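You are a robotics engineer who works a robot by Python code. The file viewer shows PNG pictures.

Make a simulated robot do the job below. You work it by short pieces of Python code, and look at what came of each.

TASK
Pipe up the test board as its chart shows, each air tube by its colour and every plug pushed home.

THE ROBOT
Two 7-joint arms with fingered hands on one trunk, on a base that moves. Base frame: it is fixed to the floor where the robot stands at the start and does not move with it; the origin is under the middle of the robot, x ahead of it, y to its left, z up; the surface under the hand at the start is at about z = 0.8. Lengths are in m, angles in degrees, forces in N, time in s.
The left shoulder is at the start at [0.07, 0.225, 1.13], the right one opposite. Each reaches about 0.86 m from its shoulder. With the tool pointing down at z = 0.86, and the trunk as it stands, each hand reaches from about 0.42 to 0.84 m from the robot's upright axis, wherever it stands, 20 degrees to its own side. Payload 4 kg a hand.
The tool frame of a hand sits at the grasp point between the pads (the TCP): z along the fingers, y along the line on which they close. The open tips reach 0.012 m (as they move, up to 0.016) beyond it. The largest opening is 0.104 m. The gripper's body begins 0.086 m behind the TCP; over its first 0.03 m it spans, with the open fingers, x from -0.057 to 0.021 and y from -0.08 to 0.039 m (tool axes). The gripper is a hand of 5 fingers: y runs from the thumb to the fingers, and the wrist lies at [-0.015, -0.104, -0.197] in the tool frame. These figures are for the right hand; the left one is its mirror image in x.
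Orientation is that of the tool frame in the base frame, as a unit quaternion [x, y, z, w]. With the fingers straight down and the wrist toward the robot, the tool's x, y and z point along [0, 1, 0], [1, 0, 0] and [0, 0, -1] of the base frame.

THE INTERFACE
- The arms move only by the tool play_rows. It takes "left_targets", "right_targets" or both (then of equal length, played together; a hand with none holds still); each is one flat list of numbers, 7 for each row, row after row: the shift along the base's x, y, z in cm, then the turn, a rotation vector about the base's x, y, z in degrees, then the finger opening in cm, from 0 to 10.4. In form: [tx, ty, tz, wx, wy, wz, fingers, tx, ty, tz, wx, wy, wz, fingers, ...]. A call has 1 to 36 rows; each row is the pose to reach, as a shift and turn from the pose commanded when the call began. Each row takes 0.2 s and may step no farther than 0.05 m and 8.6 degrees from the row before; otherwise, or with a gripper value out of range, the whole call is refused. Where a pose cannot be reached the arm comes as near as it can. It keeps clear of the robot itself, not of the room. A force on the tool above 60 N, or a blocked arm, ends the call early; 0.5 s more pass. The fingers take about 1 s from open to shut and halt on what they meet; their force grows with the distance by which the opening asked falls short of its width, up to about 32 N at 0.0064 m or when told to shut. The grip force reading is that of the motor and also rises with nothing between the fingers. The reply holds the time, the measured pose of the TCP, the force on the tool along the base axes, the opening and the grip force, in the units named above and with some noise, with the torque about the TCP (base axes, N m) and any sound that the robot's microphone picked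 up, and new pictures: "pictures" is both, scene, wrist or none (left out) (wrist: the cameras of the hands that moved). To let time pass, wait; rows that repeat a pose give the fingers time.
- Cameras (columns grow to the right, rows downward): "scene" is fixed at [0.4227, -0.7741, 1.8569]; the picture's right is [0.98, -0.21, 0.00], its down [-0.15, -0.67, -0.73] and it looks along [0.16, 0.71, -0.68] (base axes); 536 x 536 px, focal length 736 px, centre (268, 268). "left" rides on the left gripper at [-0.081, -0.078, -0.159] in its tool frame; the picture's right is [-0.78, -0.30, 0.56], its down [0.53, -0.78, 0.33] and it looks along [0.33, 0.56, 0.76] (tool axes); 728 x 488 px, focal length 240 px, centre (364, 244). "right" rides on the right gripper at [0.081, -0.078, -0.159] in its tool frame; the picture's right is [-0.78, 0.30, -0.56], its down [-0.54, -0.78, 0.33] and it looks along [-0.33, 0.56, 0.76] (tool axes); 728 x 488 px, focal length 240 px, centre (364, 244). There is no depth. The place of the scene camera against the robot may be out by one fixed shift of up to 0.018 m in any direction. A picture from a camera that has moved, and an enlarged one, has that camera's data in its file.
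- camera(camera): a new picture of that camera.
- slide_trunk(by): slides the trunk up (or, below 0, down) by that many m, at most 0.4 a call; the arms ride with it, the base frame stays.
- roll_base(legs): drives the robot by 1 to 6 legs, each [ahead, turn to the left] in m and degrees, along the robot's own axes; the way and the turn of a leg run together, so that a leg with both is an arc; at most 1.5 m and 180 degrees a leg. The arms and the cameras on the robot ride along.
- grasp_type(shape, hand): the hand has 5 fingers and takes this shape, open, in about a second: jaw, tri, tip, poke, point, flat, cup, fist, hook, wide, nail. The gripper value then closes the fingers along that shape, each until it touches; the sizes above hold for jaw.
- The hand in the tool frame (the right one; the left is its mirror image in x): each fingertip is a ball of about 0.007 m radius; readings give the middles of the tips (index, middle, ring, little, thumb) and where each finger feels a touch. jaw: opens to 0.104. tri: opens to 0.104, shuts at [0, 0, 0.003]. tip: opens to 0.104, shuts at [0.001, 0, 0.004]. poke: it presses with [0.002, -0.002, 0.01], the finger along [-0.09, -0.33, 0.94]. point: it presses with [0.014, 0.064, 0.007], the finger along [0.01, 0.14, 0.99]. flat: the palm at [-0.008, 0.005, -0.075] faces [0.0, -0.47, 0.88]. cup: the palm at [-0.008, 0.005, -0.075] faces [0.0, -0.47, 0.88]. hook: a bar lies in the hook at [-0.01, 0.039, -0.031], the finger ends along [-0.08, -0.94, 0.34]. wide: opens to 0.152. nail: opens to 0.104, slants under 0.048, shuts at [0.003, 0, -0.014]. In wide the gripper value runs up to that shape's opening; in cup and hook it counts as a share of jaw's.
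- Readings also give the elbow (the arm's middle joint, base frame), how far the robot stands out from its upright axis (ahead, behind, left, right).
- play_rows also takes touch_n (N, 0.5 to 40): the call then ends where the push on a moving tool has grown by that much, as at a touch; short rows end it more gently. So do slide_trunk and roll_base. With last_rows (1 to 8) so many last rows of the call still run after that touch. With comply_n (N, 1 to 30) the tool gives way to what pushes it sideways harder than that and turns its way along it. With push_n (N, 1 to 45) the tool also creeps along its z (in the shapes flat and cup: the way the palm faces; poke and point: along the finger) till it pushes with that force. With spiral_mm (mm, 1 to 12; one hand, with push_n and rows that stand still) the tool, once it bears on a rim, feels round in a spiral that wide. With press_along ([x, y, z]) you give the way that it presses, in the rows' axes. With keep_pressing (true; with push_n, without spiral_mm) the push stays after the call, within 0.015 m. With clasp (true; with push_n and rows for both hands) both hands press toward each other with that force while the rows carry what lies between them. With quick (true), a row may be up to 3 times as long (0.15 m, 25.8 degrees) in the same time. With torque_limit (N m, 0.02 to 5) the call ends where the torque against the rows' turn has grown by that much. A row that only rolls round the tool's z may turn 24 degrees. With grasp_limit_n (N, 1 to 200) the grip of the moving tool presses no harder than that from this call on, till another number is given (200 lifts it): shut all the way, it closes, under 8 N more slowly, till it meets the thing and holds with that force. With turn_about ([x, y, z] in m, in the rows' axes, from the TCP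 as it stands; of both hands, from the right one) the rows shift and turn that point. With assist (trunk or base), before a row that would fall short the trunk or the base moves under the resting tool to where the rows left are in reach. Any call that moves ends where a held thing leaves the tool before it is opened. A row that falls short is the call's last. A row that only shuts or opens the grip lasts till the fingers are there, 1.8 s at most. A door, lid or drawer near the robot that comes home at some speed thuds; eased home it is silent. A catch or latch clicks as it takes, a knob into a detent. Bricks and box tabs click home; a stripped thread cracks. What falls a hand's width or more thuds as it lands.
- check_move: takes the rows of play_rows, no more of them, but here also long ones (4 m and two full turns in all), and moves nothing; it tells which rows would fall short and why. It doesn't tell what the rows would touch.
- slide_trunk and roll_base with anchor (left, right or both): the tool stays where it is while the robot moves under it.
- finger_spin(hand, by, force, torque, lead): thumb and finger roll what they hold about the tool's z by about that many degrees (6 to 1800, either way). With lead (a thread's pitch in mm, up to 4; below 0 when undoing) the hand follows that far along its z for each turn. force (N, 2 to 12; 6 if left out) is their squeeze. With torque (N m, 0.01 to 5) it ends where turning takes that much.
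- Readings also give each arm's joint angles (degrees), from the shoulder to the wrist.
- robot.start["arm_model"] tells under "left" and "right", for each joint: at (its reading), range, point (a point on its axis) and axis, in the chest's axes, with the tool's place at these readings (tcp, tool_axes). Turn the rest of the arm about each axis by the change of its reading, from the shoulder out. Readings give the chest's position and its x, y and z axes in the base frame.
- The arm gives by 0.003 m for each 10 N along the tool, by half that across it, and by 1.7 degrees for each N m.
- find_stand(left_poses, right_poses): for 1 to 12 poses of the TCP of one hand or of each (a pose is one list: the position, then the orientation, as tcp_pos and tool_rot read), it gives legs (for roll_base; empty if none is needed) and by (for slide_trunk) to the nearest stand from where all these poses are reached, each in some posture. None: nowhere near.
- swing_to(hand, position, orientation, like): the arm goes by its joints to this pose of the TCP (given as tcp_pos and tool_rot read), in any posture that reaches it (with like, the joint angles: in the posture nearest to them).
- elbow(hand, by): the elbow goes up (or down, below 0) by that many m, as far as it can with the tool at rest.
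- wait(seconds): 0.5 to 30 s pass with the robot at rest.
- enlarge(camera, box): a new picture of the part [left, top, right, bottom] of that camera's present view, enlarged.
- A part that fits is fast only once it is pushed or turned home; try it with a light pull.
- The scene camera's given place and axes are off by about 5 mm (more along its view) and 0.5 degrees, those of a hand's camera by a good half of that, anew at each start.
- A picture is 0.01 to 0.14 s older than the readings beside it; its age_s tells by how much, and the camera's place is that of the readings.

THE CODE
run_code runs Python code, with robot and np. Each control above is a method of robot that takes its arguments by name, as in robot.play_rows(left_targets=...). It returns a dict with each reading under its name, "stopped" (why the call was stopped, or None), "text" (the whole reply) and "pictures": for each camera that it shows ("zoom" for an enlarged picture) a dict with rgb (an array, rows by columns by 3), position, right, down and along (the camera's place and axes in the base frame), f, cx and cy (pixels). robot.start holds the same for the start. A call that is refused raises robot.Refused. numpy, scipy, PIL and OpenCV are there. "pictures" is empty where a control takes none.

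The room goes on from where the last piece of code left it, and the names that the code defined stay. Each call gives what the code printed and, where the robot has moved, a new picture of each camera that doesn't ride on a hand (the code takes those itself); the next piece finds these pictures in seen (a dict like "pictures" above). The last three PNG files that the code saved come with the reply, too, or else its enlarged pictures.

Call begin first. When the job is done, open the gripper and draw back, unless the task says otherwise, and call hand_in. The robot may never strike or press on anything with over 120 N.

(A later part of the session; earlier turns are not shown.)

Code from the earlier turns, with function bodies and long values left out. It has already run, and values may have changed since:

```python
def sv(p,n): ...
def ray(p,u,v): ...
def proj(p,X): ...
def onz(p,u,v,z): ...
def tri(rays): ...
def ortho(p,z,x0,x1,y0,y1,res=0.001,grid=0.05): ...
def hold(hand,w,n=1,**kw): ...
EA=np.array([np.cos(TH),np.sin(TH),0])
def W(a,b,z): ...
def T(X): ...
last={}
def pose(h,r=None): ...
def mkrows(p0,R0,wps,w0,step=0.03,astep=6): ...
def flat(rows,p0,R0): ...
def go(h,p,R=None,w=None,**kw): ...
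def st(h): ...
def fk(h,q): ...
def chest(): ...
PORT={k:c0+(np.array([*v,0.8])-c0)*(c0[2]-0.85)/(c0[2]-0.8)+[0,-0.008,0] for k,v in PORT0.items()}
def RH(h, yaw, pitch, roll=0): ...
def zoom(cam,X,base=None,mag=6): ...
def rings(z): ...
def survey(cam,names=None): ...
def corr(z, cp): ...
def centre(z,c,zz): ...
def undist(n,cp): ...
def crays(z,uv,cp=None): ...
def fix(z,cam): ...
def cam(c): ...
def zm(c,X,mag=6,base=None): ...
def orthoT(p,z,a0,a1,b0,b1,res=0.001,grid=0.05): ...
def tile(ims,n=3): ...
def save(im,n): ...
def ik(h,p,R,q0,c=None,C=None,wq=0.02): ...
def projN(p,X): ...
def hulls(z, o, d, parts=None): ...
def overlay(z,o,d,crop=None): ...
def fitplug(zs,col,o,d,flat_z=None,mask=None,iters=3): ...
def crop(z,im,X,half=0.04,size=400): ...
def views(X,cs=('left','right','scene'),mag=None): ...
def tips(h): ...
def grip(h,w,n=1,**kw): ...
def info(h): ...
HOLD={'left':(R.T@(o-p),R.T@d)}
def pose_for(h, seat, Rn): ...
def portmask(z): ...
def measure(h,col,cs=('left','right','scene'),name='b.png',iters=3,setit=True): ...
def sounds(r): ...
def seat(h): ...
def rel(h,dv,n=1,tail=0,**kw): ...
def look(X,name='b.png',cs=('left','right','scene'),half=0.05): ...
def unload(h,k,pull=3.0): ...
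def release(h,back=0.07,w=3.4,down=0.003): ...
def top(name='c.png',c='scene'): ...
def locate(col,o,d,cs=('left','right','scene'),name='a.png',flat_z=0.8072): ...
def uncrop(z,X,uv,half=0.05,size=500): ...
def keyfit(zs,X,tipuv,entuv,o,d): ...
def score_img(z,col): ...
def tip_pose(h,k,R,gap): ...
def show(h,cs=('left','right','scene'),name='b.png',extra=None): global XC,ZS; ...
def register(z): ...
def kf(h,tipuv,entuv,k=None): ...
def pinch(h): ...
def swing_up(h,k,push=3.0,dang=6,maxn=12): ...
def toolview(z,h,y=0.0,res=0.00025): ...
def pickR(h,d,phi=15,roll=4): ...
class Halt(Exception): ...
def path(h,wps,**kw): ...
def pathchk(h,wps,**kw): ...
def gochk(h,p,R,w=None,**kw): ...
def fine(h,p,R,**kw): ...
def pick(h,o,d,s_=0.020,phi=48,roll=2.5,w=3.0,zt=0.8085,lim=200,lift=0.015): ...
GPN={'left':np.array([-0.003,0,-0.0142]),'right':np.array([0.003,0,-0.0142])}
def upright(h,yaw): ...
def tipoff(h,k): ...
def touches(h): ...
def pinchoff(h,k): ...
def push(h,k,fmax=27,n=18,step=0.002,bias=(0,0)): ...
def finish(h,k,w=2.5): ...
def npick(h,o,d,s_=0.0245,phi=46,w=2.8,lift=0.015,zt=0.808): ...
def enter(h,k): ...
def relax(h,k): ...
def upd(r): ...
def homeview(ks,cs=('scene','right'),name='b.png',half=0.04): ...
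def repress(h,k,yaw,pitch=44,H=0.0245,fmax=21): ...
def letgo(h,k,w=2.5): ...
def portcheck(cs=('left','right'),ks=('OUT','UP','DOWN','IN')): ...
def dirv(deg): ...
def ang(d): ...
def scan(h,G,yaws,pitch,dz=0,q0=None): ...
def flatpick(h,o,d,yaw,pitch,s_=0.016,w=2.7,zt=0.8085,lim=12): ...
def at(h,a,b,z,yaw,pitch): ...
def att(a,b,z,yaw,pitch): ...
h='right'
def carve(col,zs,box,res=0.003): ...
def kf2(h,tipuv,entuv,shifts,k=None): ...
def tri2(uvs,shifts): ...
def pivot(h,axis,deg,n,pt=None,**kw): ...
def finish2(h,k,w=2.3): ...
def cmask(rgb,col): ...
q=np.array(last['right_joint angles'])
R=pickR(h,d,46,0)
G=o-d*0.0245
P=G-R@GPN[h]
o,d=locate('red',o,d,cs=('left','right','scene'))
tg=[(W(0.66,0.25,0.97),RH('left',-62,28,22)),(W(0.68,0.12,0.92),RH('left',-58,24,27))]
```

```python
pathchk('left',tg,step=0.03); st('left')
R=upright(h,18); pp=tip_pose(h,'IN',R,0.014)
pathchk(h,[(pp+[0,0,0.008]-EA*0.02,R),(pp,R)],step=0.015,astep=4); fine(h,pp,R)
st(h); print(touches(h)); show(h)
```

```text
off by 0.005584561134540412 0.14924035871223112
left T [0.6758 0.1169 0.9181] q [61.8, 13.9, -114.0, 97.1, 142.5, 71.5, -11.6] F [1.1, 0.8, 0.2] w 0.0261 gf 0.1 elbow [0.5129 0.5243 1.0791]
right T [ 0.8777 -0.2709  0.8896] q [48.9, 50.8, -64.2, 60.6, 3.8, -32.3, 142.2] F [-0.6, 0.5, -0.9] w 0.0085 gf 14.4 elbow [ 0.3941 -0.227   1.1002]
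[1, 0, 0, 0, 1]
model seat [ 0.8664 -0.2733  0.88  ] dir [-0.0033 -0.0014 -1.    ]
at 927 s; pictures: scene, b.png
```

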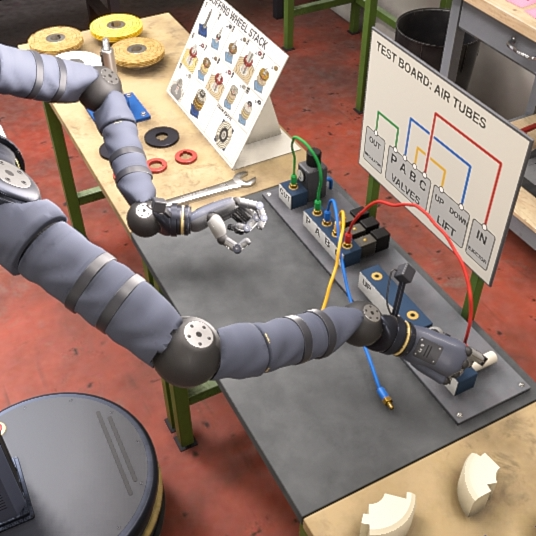

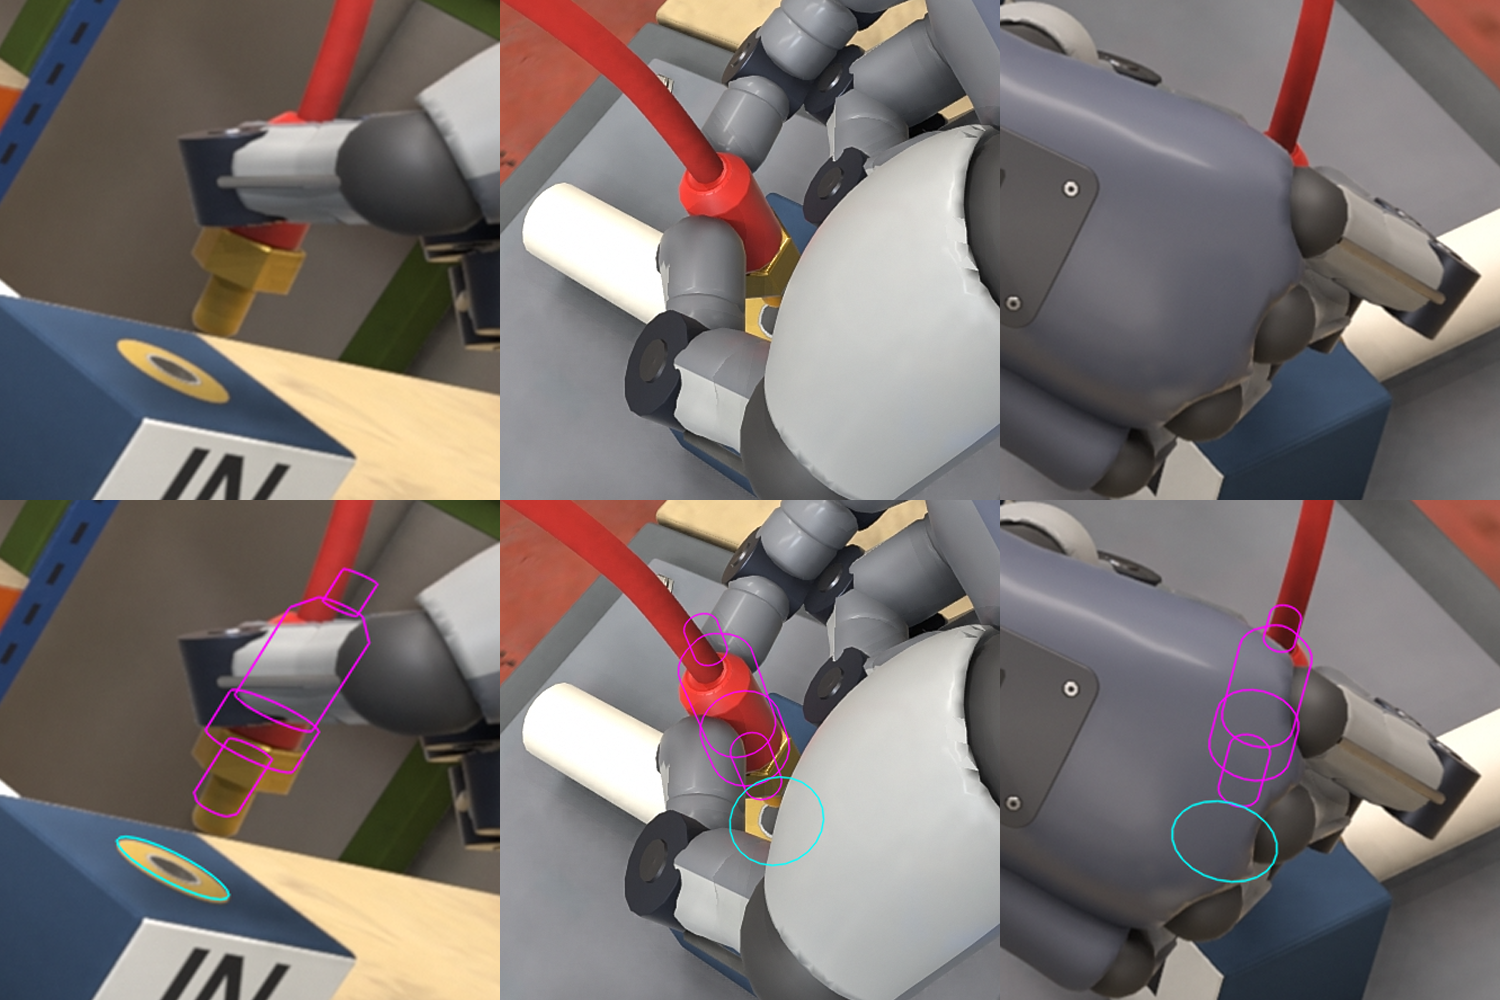

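```python
kf2(h,[(212,330),(272,297),None],[(313,124),(208,170),(282,147)],[(1,3),(-1,-1),(0,0)],'IN')
R=pose_for(h,np.zeros(3),pose(h)[1])[1]; pp=tip_pose(h,'IN',R,0.006)
path(h,[(pp,R)],step=0.005,astep=3); fine(h,pp,R,n=3,tol=0.0006); print(tipoff(h,'IN')); show(h,('left','right'))
```

```text
rms 0.44 dir [-0.0664 -0.0394 -0.997 ] hold (array([-0.0189, -0.0024,  0.    ]), array([-0.8215, -0.0506,  0.568 ]))
tip-port [-0.0013 -0.0008  0.0099]
[-0.0012 -0.0006  0.006 ]
model seat [ 0.8652 -0.2743  0.8708] dir [ 0.006  -0.0025 -1.    ]
at 931 s; pictures: scene, b.png
```

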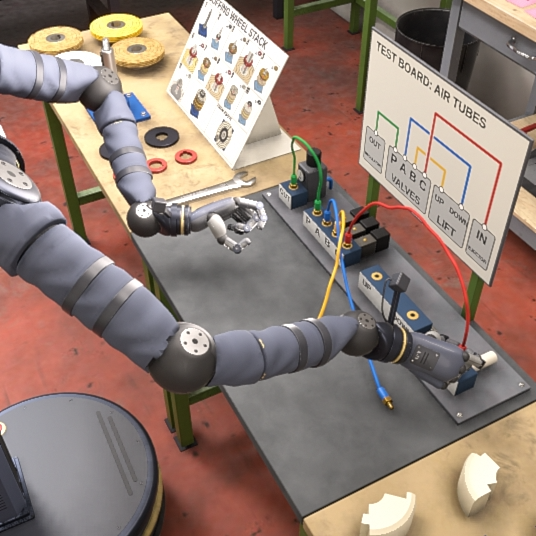

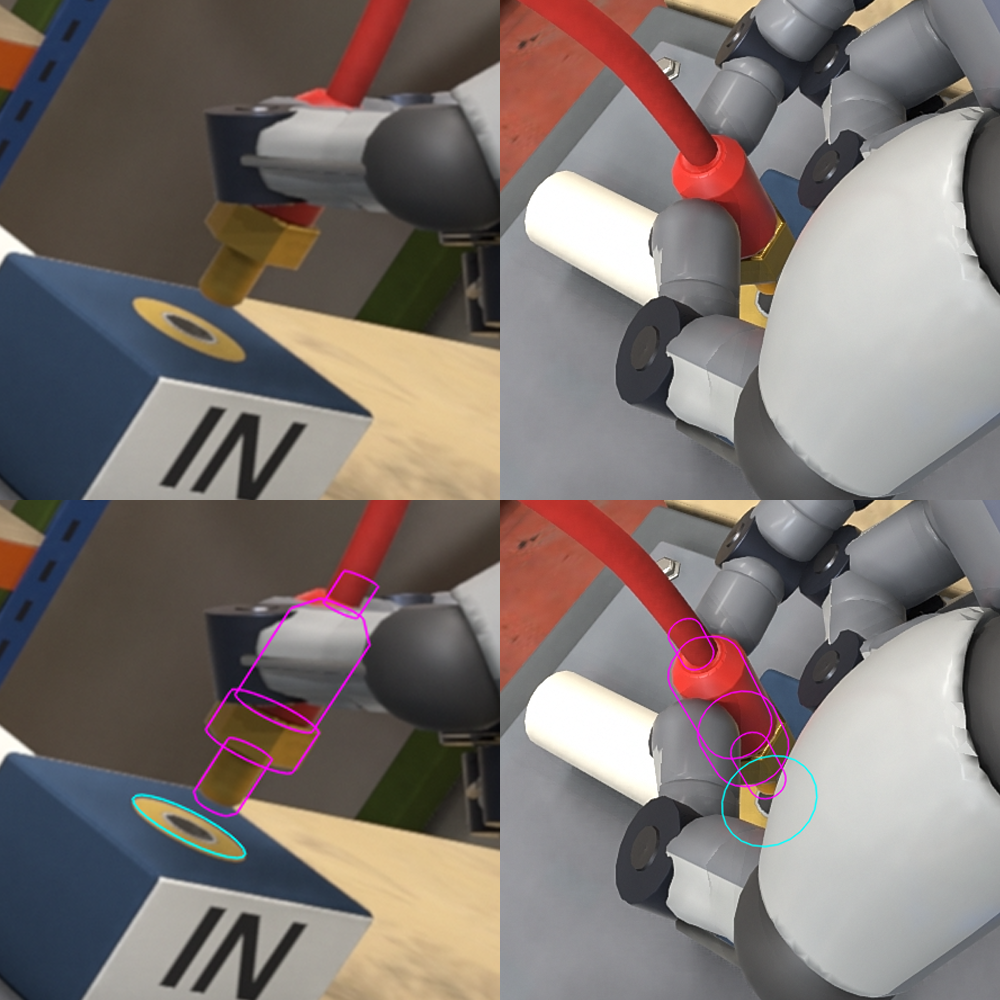

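```python
def enter2(h,k,n=12):
    for i in range(n):
        e=tipoff(h,k); lat=np.clip(-e[:2]*0.5,-0.001,0.001) if np.hypot(*e[:2])>0.0004 else np.zeros(2)
        dz=-0.002 if (np.hypot(*e[:2])<0.0014 or e[2]>0.003 or e[2]<-0.0015) else -0.0005
        r=rel(h,W(lat[0],lat[1],dz),2,2); F=T(r[h+'_mean force'])
        print('  tip',tipoff(h,k),F.round(1),touches(h))
        if F[2]>3.5 or tipoff(h,k)[2]<-0.006: break
enter2(h,'IN'); show(h,('left','right'))
```

```text
tip [-0.0004  0.0015  0.0036] [-0.3  0.1 -0.4] [1, 0, 0, 0, 1]
  tip [-0.0013  0.0003  0.0025] [-0.  -0.3 -0.2] [1, 0, 0, 0, 1]
  tip [-0.0004  0.0007  0.    ] [ 0.2  0.3 -0.5] [1, 0, 0, 0, 1]
  tip [ 0.0005 -0.0007 -0.0033] [ 0.4 -0.4  0. ] [1, 0, 0, 0, 1]
  tip [ 0.      0.001  -0.0037] [-0. -0.  1.] [1, 0, 0, 0, 1]
  tip [-0.0003 -0.0011 -0.0062] [ 0.7 -0.8  2.4] [1, 0, 0, 0, 1]
model seat [ 0.866  -0.2742  0.859 ] dir [ 0.0061 -0.0034 -1.    ]
at 938 s; pictures: scene, b.png
```

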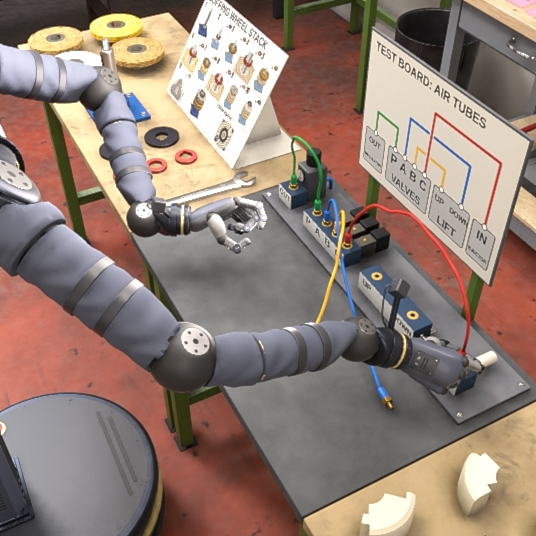

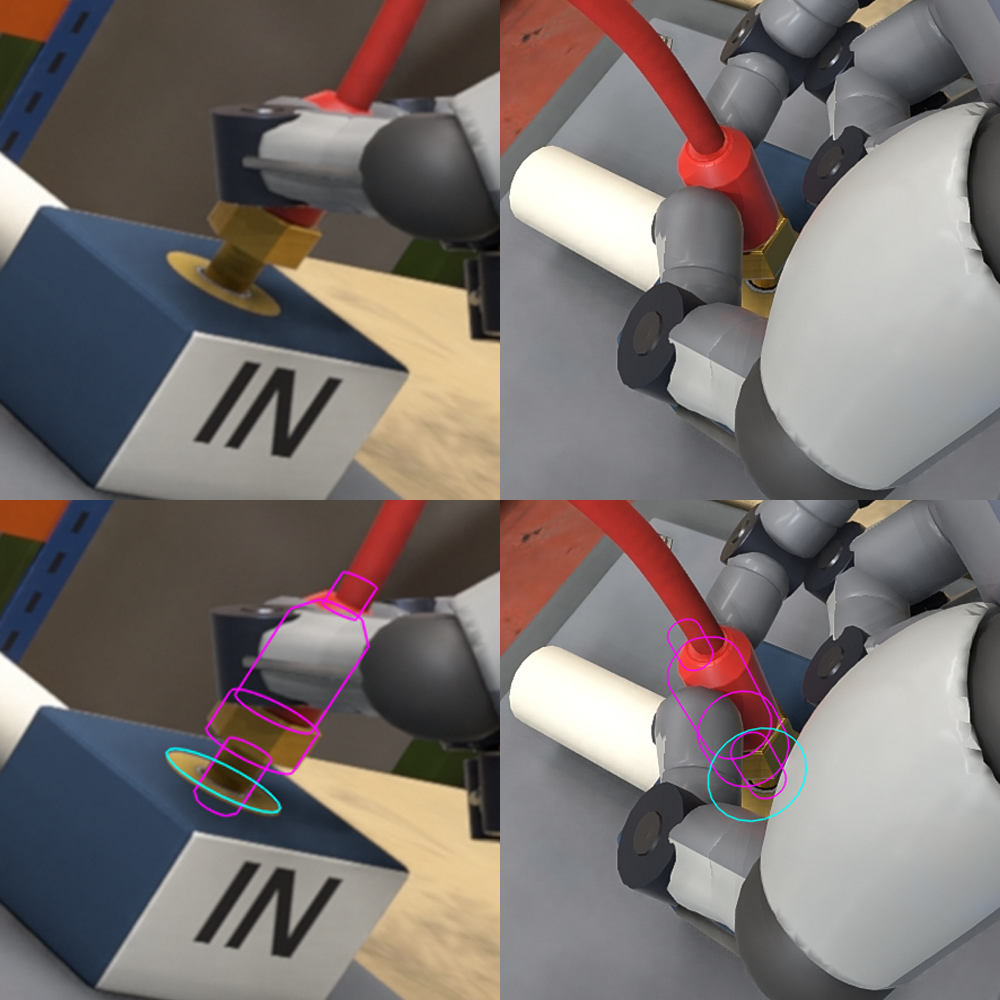

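```python
ok=push(h,'IN',fmax=26,bias=(0.0,0.001)); print(ok); info(h); look(PORT['IN']+[0,0,0.015],cs=('left','right'))
```

```text
pinch [ 0.0001 -0.0018  0.0051] F [ 0.9 -0.7  4.9] 32.3 [1, 0, 0, 0, 1]
  pinch [ 0.0009 -0.001   0.0048] F [ 0.3 -1.5  4.4] 31.6 [1, 0, 0, 0, 1]
  pinch [0.0011 0.0008 0.003 ] F [ 1.4 -2.9  4.9] 32.2 [1, 0, 0, 0, 1]
  pinch [0.0007 0.001  0.0025] F [ 2.7 -2.8  8. ] 31.8 [1, 0, 0, 0, 1]
  pinch [-0.0007  0.0013  0.0028] F [ 2.9 -2.9 10.3] 32.0 [1, 0, 0, 0, 1]
  pinch [-0.0003  0.0011  0.0023] F [ 2.4 -2.4 11.6] 31.9 [1, 0, 0, 0, 1]
  pinch [-0.0008  0.0015  0.0015] F [ 3.3 -3.1 13.3] 32.2 [1, 0, 0, 0, 1]
  pinch [-0.0003  0.0016  0.0013] F [ 2.8 -2.  14.2] 32.1 [1, 0, 0, 0, 1]
  [t=947] ['heard: snap']
  SOUND ['heard: snap']
  pinch [-0.0004  0.0006 -0.0039] F [ 2.  -1.  12.2] 32.0 [1, 0, 0, 0, 1]
True
right w 0.0086 gf 32.0 F [3.2, -0.9, 11.1] mean [2.22, -0.49, 12.15] tips [[0.003, 0.0112, -0.0143], [0.0042, -0.0128, -0.0158]] touch ['right_touch: [[0.0014, 0.0067, -0.0122], -, -, -, [0.0028, -0.0084, -0.0144]]']
at 947 s; pictures: scene, b.png
```

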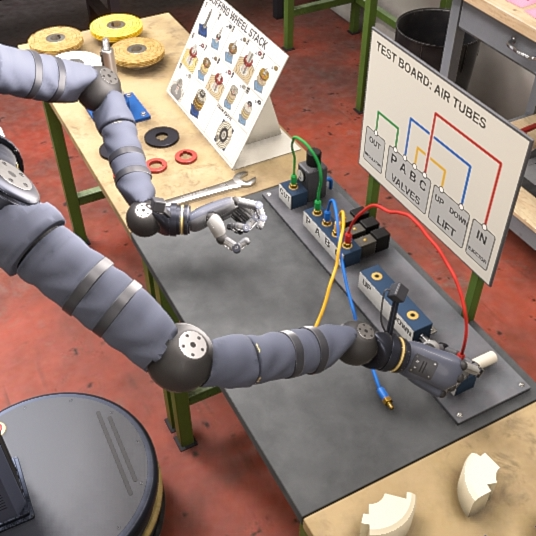

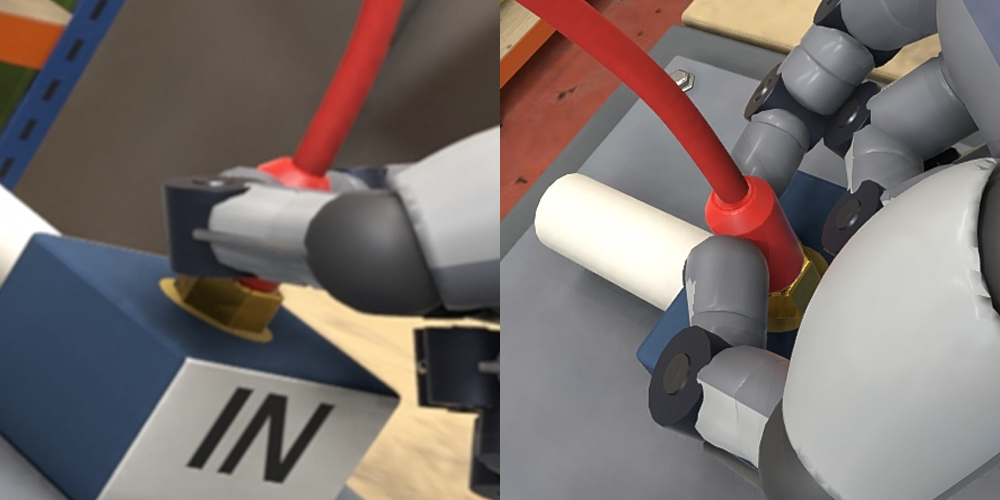

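```python
finish2(h,'IN',w=2.5); st(h)
homeview(['IN'],cs=('left','right','scene'))
pathchk(h,[at(h,0.74,-0.28,0.97,35,55)],step=0.03,astep=6); st(h)
o,d=locate('blue',W(0.74,-0.255,0.8072),dirv(-98),cs=('left','right','scene')); print(ang(d))
```

```text
relaxed [ 0.9 -0.3  1.7] [1, 0, 0, 0, 1]
  pull -0.0001 [-0.1  0.3 -0.7]
  pull 0.0027 [ 0.4 -1.1 -0.7]
  pull 0.0027 [ 0.7 -0.9 -6.3]
  reseat -0.002 [ 2.4 -4.  16.2] [1, 0, 0, 0, 1]
F [ 0.1 -1.6  3.2]
right T [ 0.8218 -0.2873  0.9158] q [35.5, 61.2, -51.9, 76.8, -0.7, -33.9, 147.8] F [-0.2, -0.1, 0.0] w 0.0249 gf 0.0 elbow [ 0.3288 -0.2649  1.1078]
right T [ 0.7437 -0.2775  0.9562] q [47.9, 79.4, -63.9, 92.4, 43.6, -36.5, 102.5] F [0.1, 0.3, 0.3] w 0.0249 gf 0.0 elbow [ 0.2847 -0.3074  1.1921]
lying seat [ 0.739  -0.2592  0.8072] dir [-0.1128 -0.9936  0.    ] score 1164
-96.4748644502339
at 969 s; pictures: scene, b.png, a.png
```

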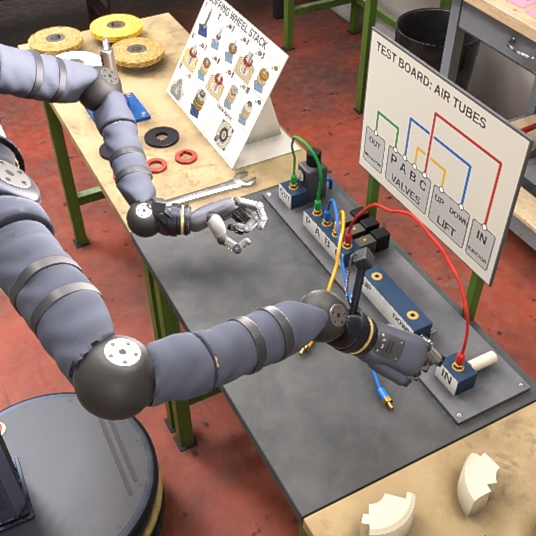

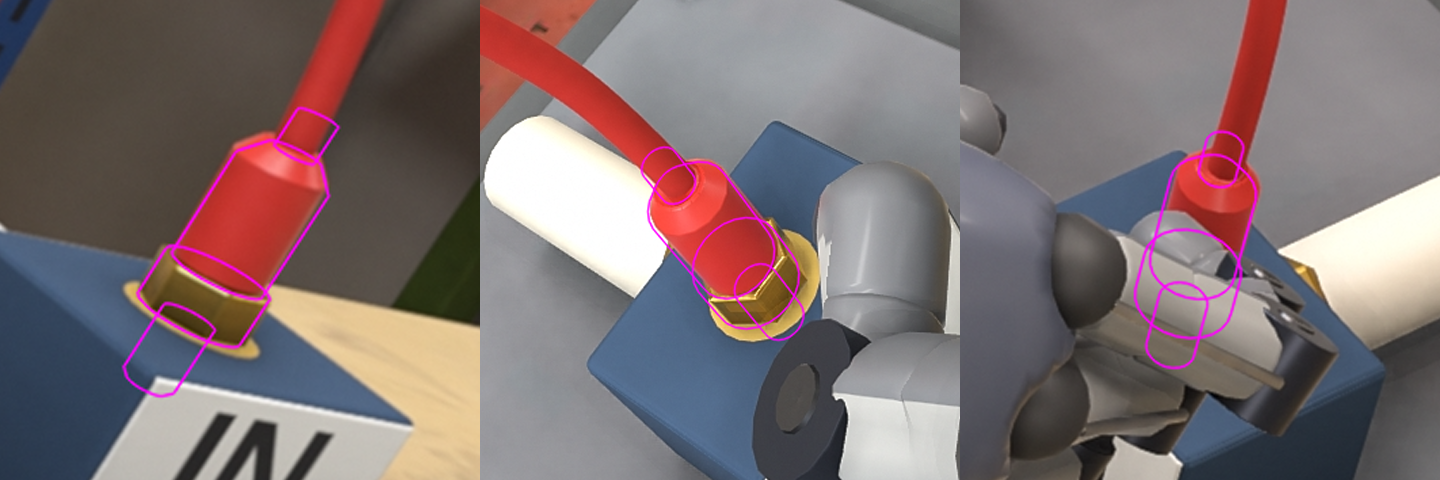

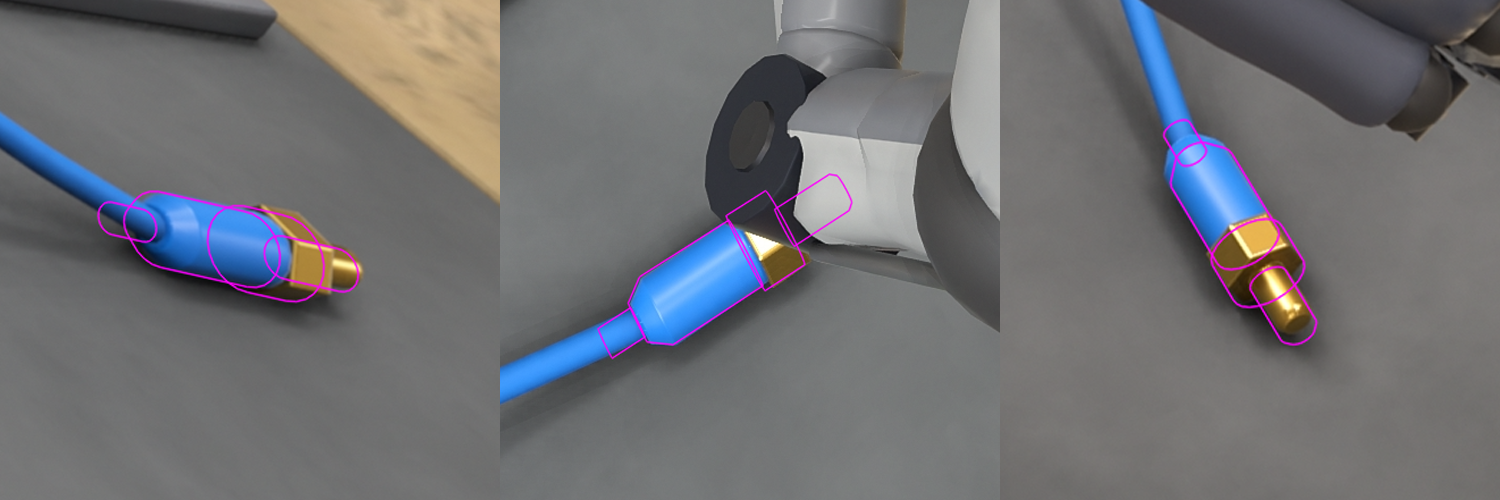

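```python
pathchk('left',[(W(0.65,0.28,0.97),RH('left',-62,28,22))],step=0.03); st('left')
dd=dirv(-94)
R=pickR(h,dd,46,0); G=o-d*0.0235; G[2]=0.808; P=G-R@GPN[h]
pathchk(h,[at(h,0.73,-0.26,0.95,65,90)+(2.8,),(P+[0,0,0.09],R,2.8),(P+[0,0,0.03],R,2.8)],step=0.025,astep=6); st(h)
o,d=locate('blue',o,d,cs=('left','right','scene')); print(ang(d))
save(zm('left',W(0.7,-0.1,0.85),2.5),'b.png')
```

```text
off by 0.00432791386747101 0.10323786022588863
left T [0.653  0.2793 0.973 ] q [73.4, 45.7, -119.0, 123.6, 142.3, 60.9, -10.4] F [0.7, 0.5, 0.1] w 0.0261 gf 0.1 elbow [0.4624 0.6879 1.1588]
off by 0.0020141667244865337 0.20684596304948052
right T [ 0.741  -0.2463  0.8294] q [56.0, 53.1, -86.2, 82.1, 9.9, -67.7, 46.9] F [0.9, -0.2, 0.7] w 0.0274 gf 0.0 elbow [ 0.3992 -0.2357  1.118 ]
lying seat [ 0.7391 -0.2581  0.8072] dir [-0.0799 -0.9968  0.    ] score 576
-94.58019254361687
at 976 s; pictures: scene, a.png, b.png
```

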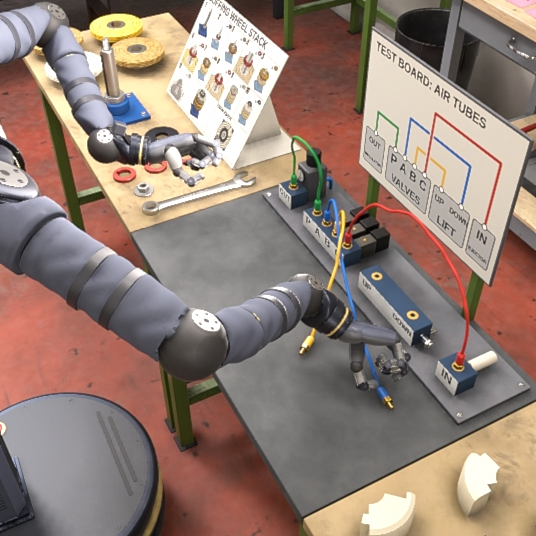

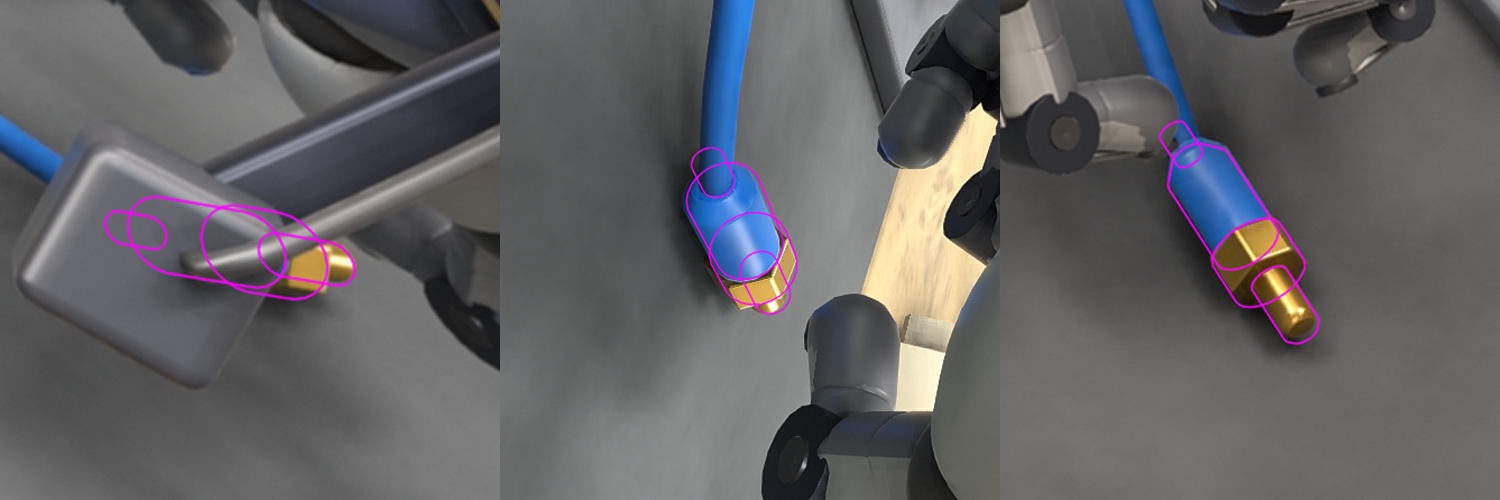

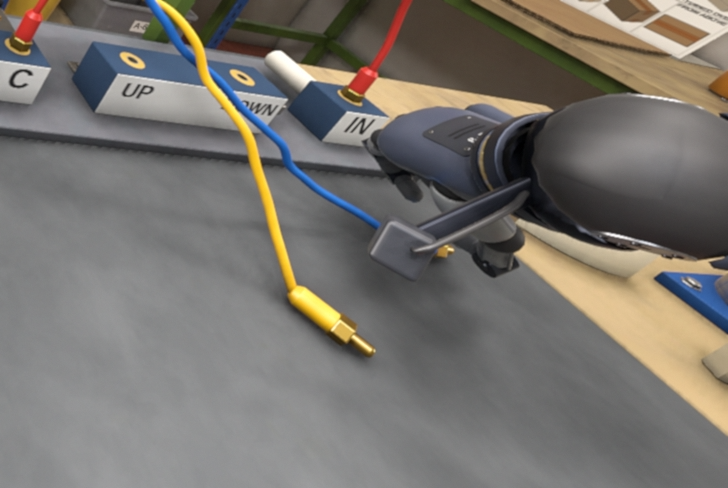

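```python
npick(h,o+W(-0.0005,0,0),d,s_=0.0235); show(h,('right','scene'))
```

```text
stop: stopped in row 11 (right hand): the force on the tool changed by as mu
tips [[0.7643, -0.2366, 0.8081], [0.7206, -0.2317, 0.8098]] want [ 0.7405 -0.2346  0.808 ]
right w 0.0119 gf 6.5 F [-0.7, 0.1, 3.6] mean [0.37, 0.43, 3.22] tips [[0.0027, 0.0133, -0.0133], [0.0021, -0.0147, -0.0152]] touch ['right_touch: [[0.0044, 0.0078, -0.0122], -, -, -, [0.003, -0.0084, -0.012]]']
tips [[0.7559, -0.2354, 0.8081], [0.7281, -0.2321, 0.8098]]
right w 0.0086 gf 32.0 F [-2.0, 0.2, 4.1] mean [-0.39, -0.23, 3.27] tips [[0.003, 0.0111, -0.0126], [0.0032, -0.0123, -0.0149]] touch ['right_touch: [[0.0013, 0.0056, -0.0121], -, -, -, [0.0026, -0.0094, -0.0119]]']
right w 0.008 gf 14.3 F [-0.3, 0.1, -1.4] mean [0.04, 0.15, 0.04] tips [[0.003, 0.0111, -0.0126], [0.0024, -0.0133, -0.0156]] touch ['right_touch: [[0.0022, 0.0062, -0.0132], -, -, -, [0.0029, -0.0086, -0.0122]]']
model seat [ 0.7392 -0.2593  0.8255] dir [-0.0832 -0.9814  0.1731]
at 989 s; pictures: scene, a.png, b.png
```

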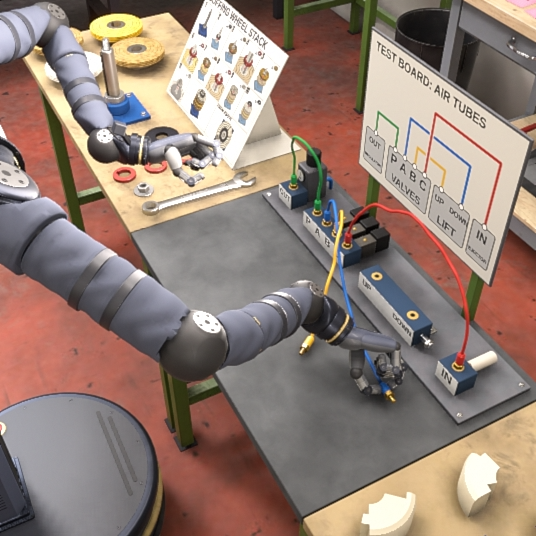

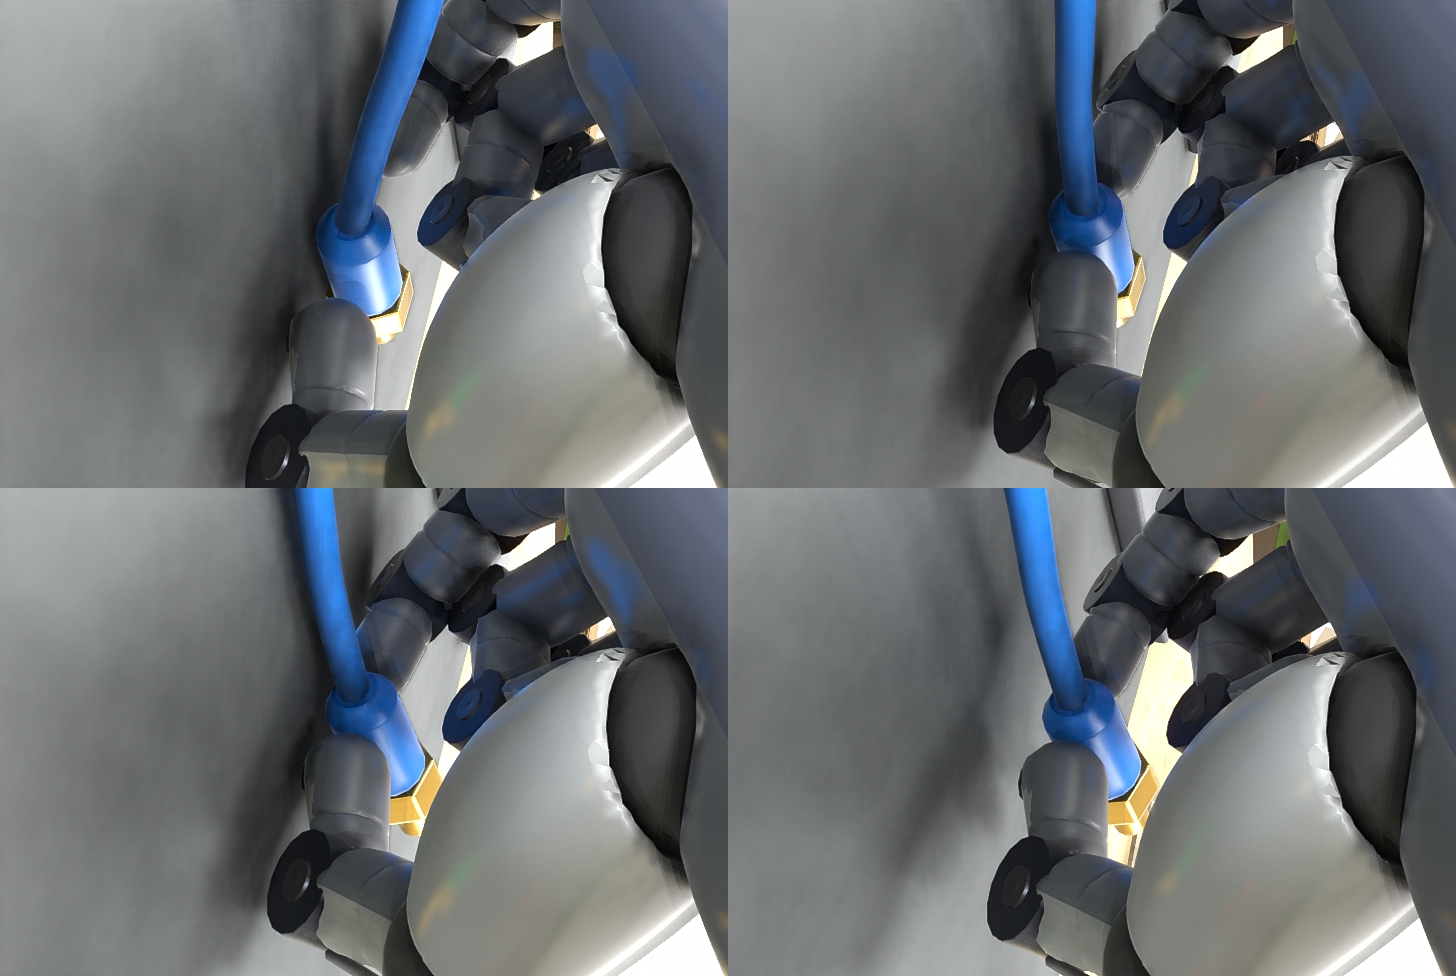

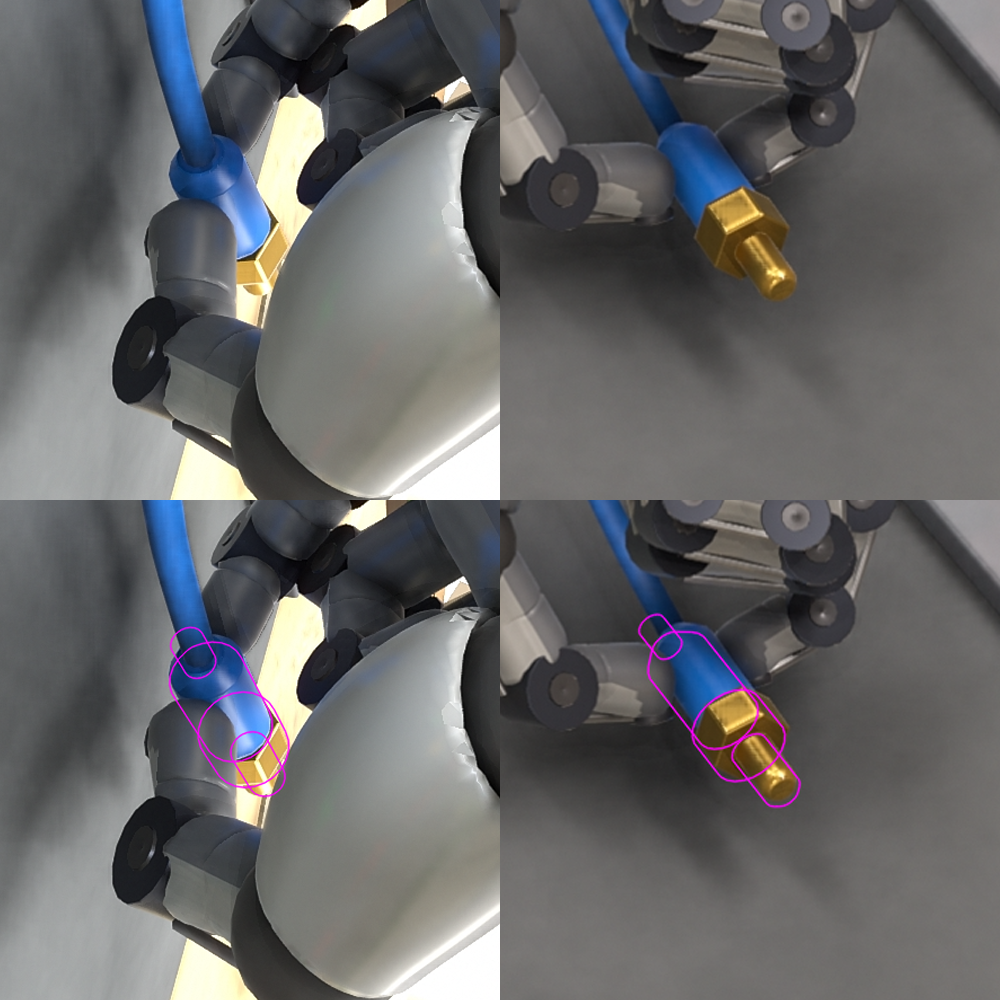

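```python
HOLD[h]=(np.array([-0.018,-0.002,-0.0005]),np.array([-0.82,-0.03,0.57])/np.linalg.norm([-0.82,-0.03,0.57]))
pathchk(h,[at(h,0.735,-0.23,0.88,78,118),at(h,0.74,-0.21,0.93,55,82),at(h,0.76,-0.18,0.94,35,52),at(h,0.79,-0.15,0.93,22,35)],astep=5,step=0.02); st(h)
pathchk('left',[(W(0.67,0.20,0.92),RH('left',-58,24,27))],step=0.03); st('left')
save(zm('scene',W(0.8,-0.05,0.92),1.8),'a.png'); save(zm('left',W(0.85,-0.05,0.92),2),'b.png')
```

```text
off by 0.0032904718738780694 0.1502393820039021
right T [ 0.7985 -0.1438  0.9174] q [32.9, 58.0, -52.8, 97.5, -2.2, -52.3, 148.9] F [-0.5, -0.1, -1.4] w 0.0084 gf 14.9 elbow [ 0.3336 -0.2537  1.0815]
left T [0.6713 0.2014 0.9201] q [63.5, 28.1, -116.1, 107.4, 137.2, 69.2, -9.3] F [0.2, -0.5, 0.6] w 0.0261 gf 0.1 elbow [0.4978 0.6021 1.0907]
at 998 s; pictures: scene, a.png, b.png
```

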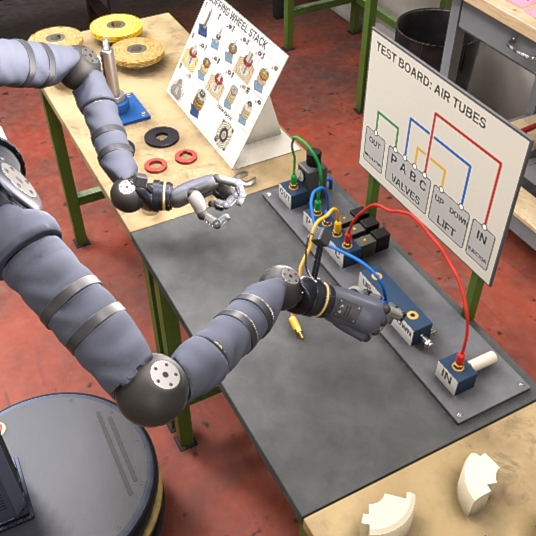

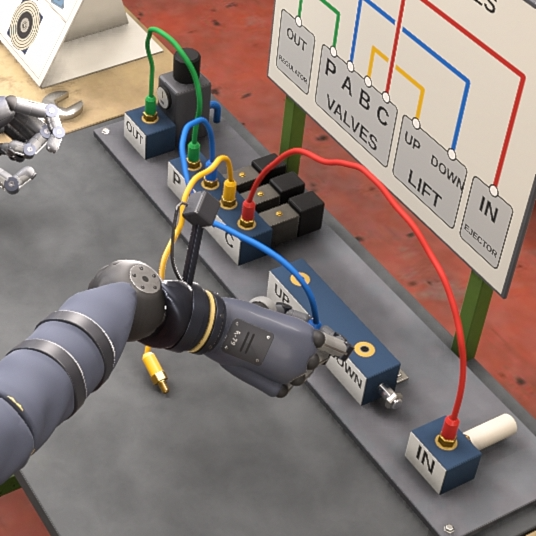

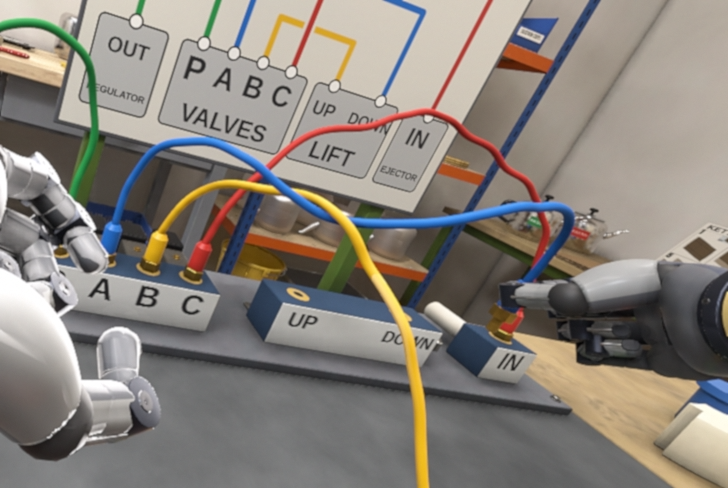

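```python
R=upright(h,18); pp=tip_pose(h,'DOWN',R,0.012)
pathchk(h,[(pp+[0,0,0.01]-EA*0.02,R),(pp,R)],step=0.015,astep=4); fine(h,pp,R)
st(h); print(touches(h)); show(h)
```

```text
off by 0.0024723957715106063 0.5866114706929905
right T [ 0.876  -0.1384  0.8948] q [40.4, 43.0, -53.6, 76.4, -7.1, -49.3, 145.6] F [0.6, 0.2, 0.5] w 0.0084 gf 14.3 elbow [ 0.3952 -0.1979  1.0508]
[1, 0, 0, 0, 1]
model seat [ 0.8655 -0.1402  0.8803] dir [ 0.0036 -0.0092 -1.    ]
at 1003 s; pictures: scene, b.png
```

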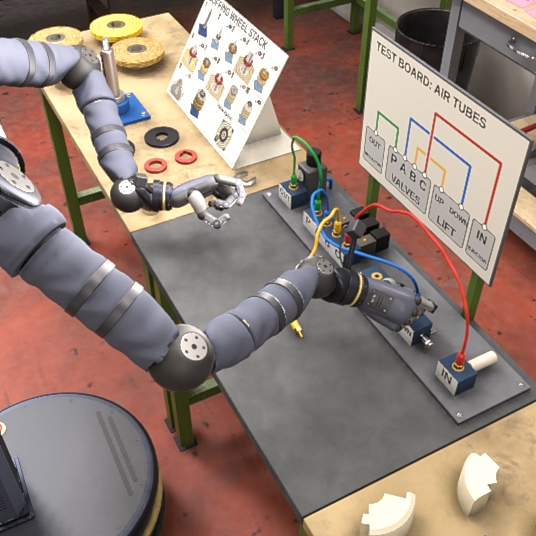

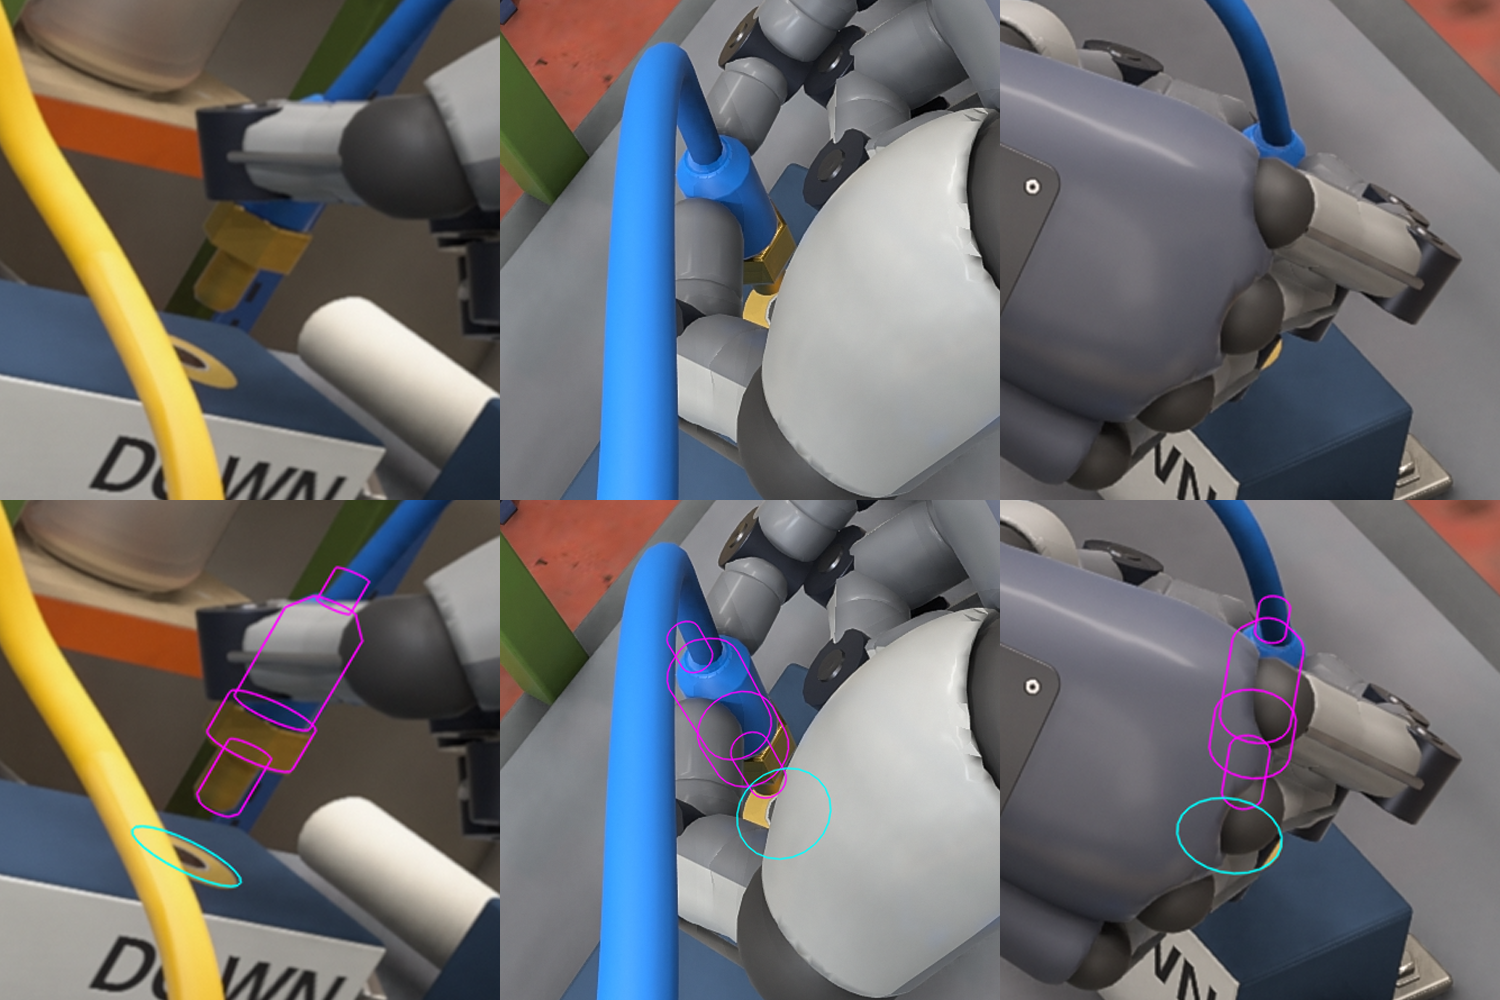

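```python
kf2(h,[(213,302),(270,283),None],[(335,105),(206,157),(278,138)],[(-3,1),(1,-2),(0,0)],'DOWN')
R=pose_for(h,np.zeros(3),pose(h)[1])[1]; pp=tip_pose(h,'DOWN',R,0.006)
path(h,[(pp,R)],step=0.005,astep=3); fine(h,pp,R,n=3,tol=0.0006); print(tipoff(h,'DOWN'))
enter2(h,'DOWN'); show(h,('left','right'))
```

```text
rms 0.60 dir [ 0.0157  0.0206 -0.9997] hold (array([-0.0184, -0.0018, -0.0001]), array([-0.8078, -0.0545,  0.5869]))
tip-port [ 0.0009 -0.0006  0.0109]
[ 0.0003 -0.0005  0.006 ]
  tip [0.0004 0.0015 0.0043] [-0.4  0.1 -0.3] [1, 0, 0, 0, 1]
  tip [-0.0002  0.0002  0.0031] [-0.  -0.3 -0.4] [1, 0, 0, 0, 1]
  tip [-0.0002  0.0007  0.0008] [ 0.1 -0.1 -0.2] [1, 0, 0, 0, 1]
  tip [-0.0003  0.0004 -0.0019] [-0.1  0.1 -0.4] [1, 0, 0, 0, 1]
  tip [ 0.0009 -0.0004 -0.0027] [-0.2  0.2  0.2] [1, 0, 0, 0, 1]
  tip [-0.0008 -0.0016 -0.0044] [ 0.8 -0.1  2. ] [1, 0, 0, 0, 1]
  tip [ 0.0013 -0.0002 -0.0062] [ 0.5 -1.3  3.8] [1, 0, 0, 0, 1]
model seat [ 0.8664 -0.1396  0.8626] dir [ 0.0047 -0.002  -1.    ]
at 1012 s; pictures: scene, b.png
```

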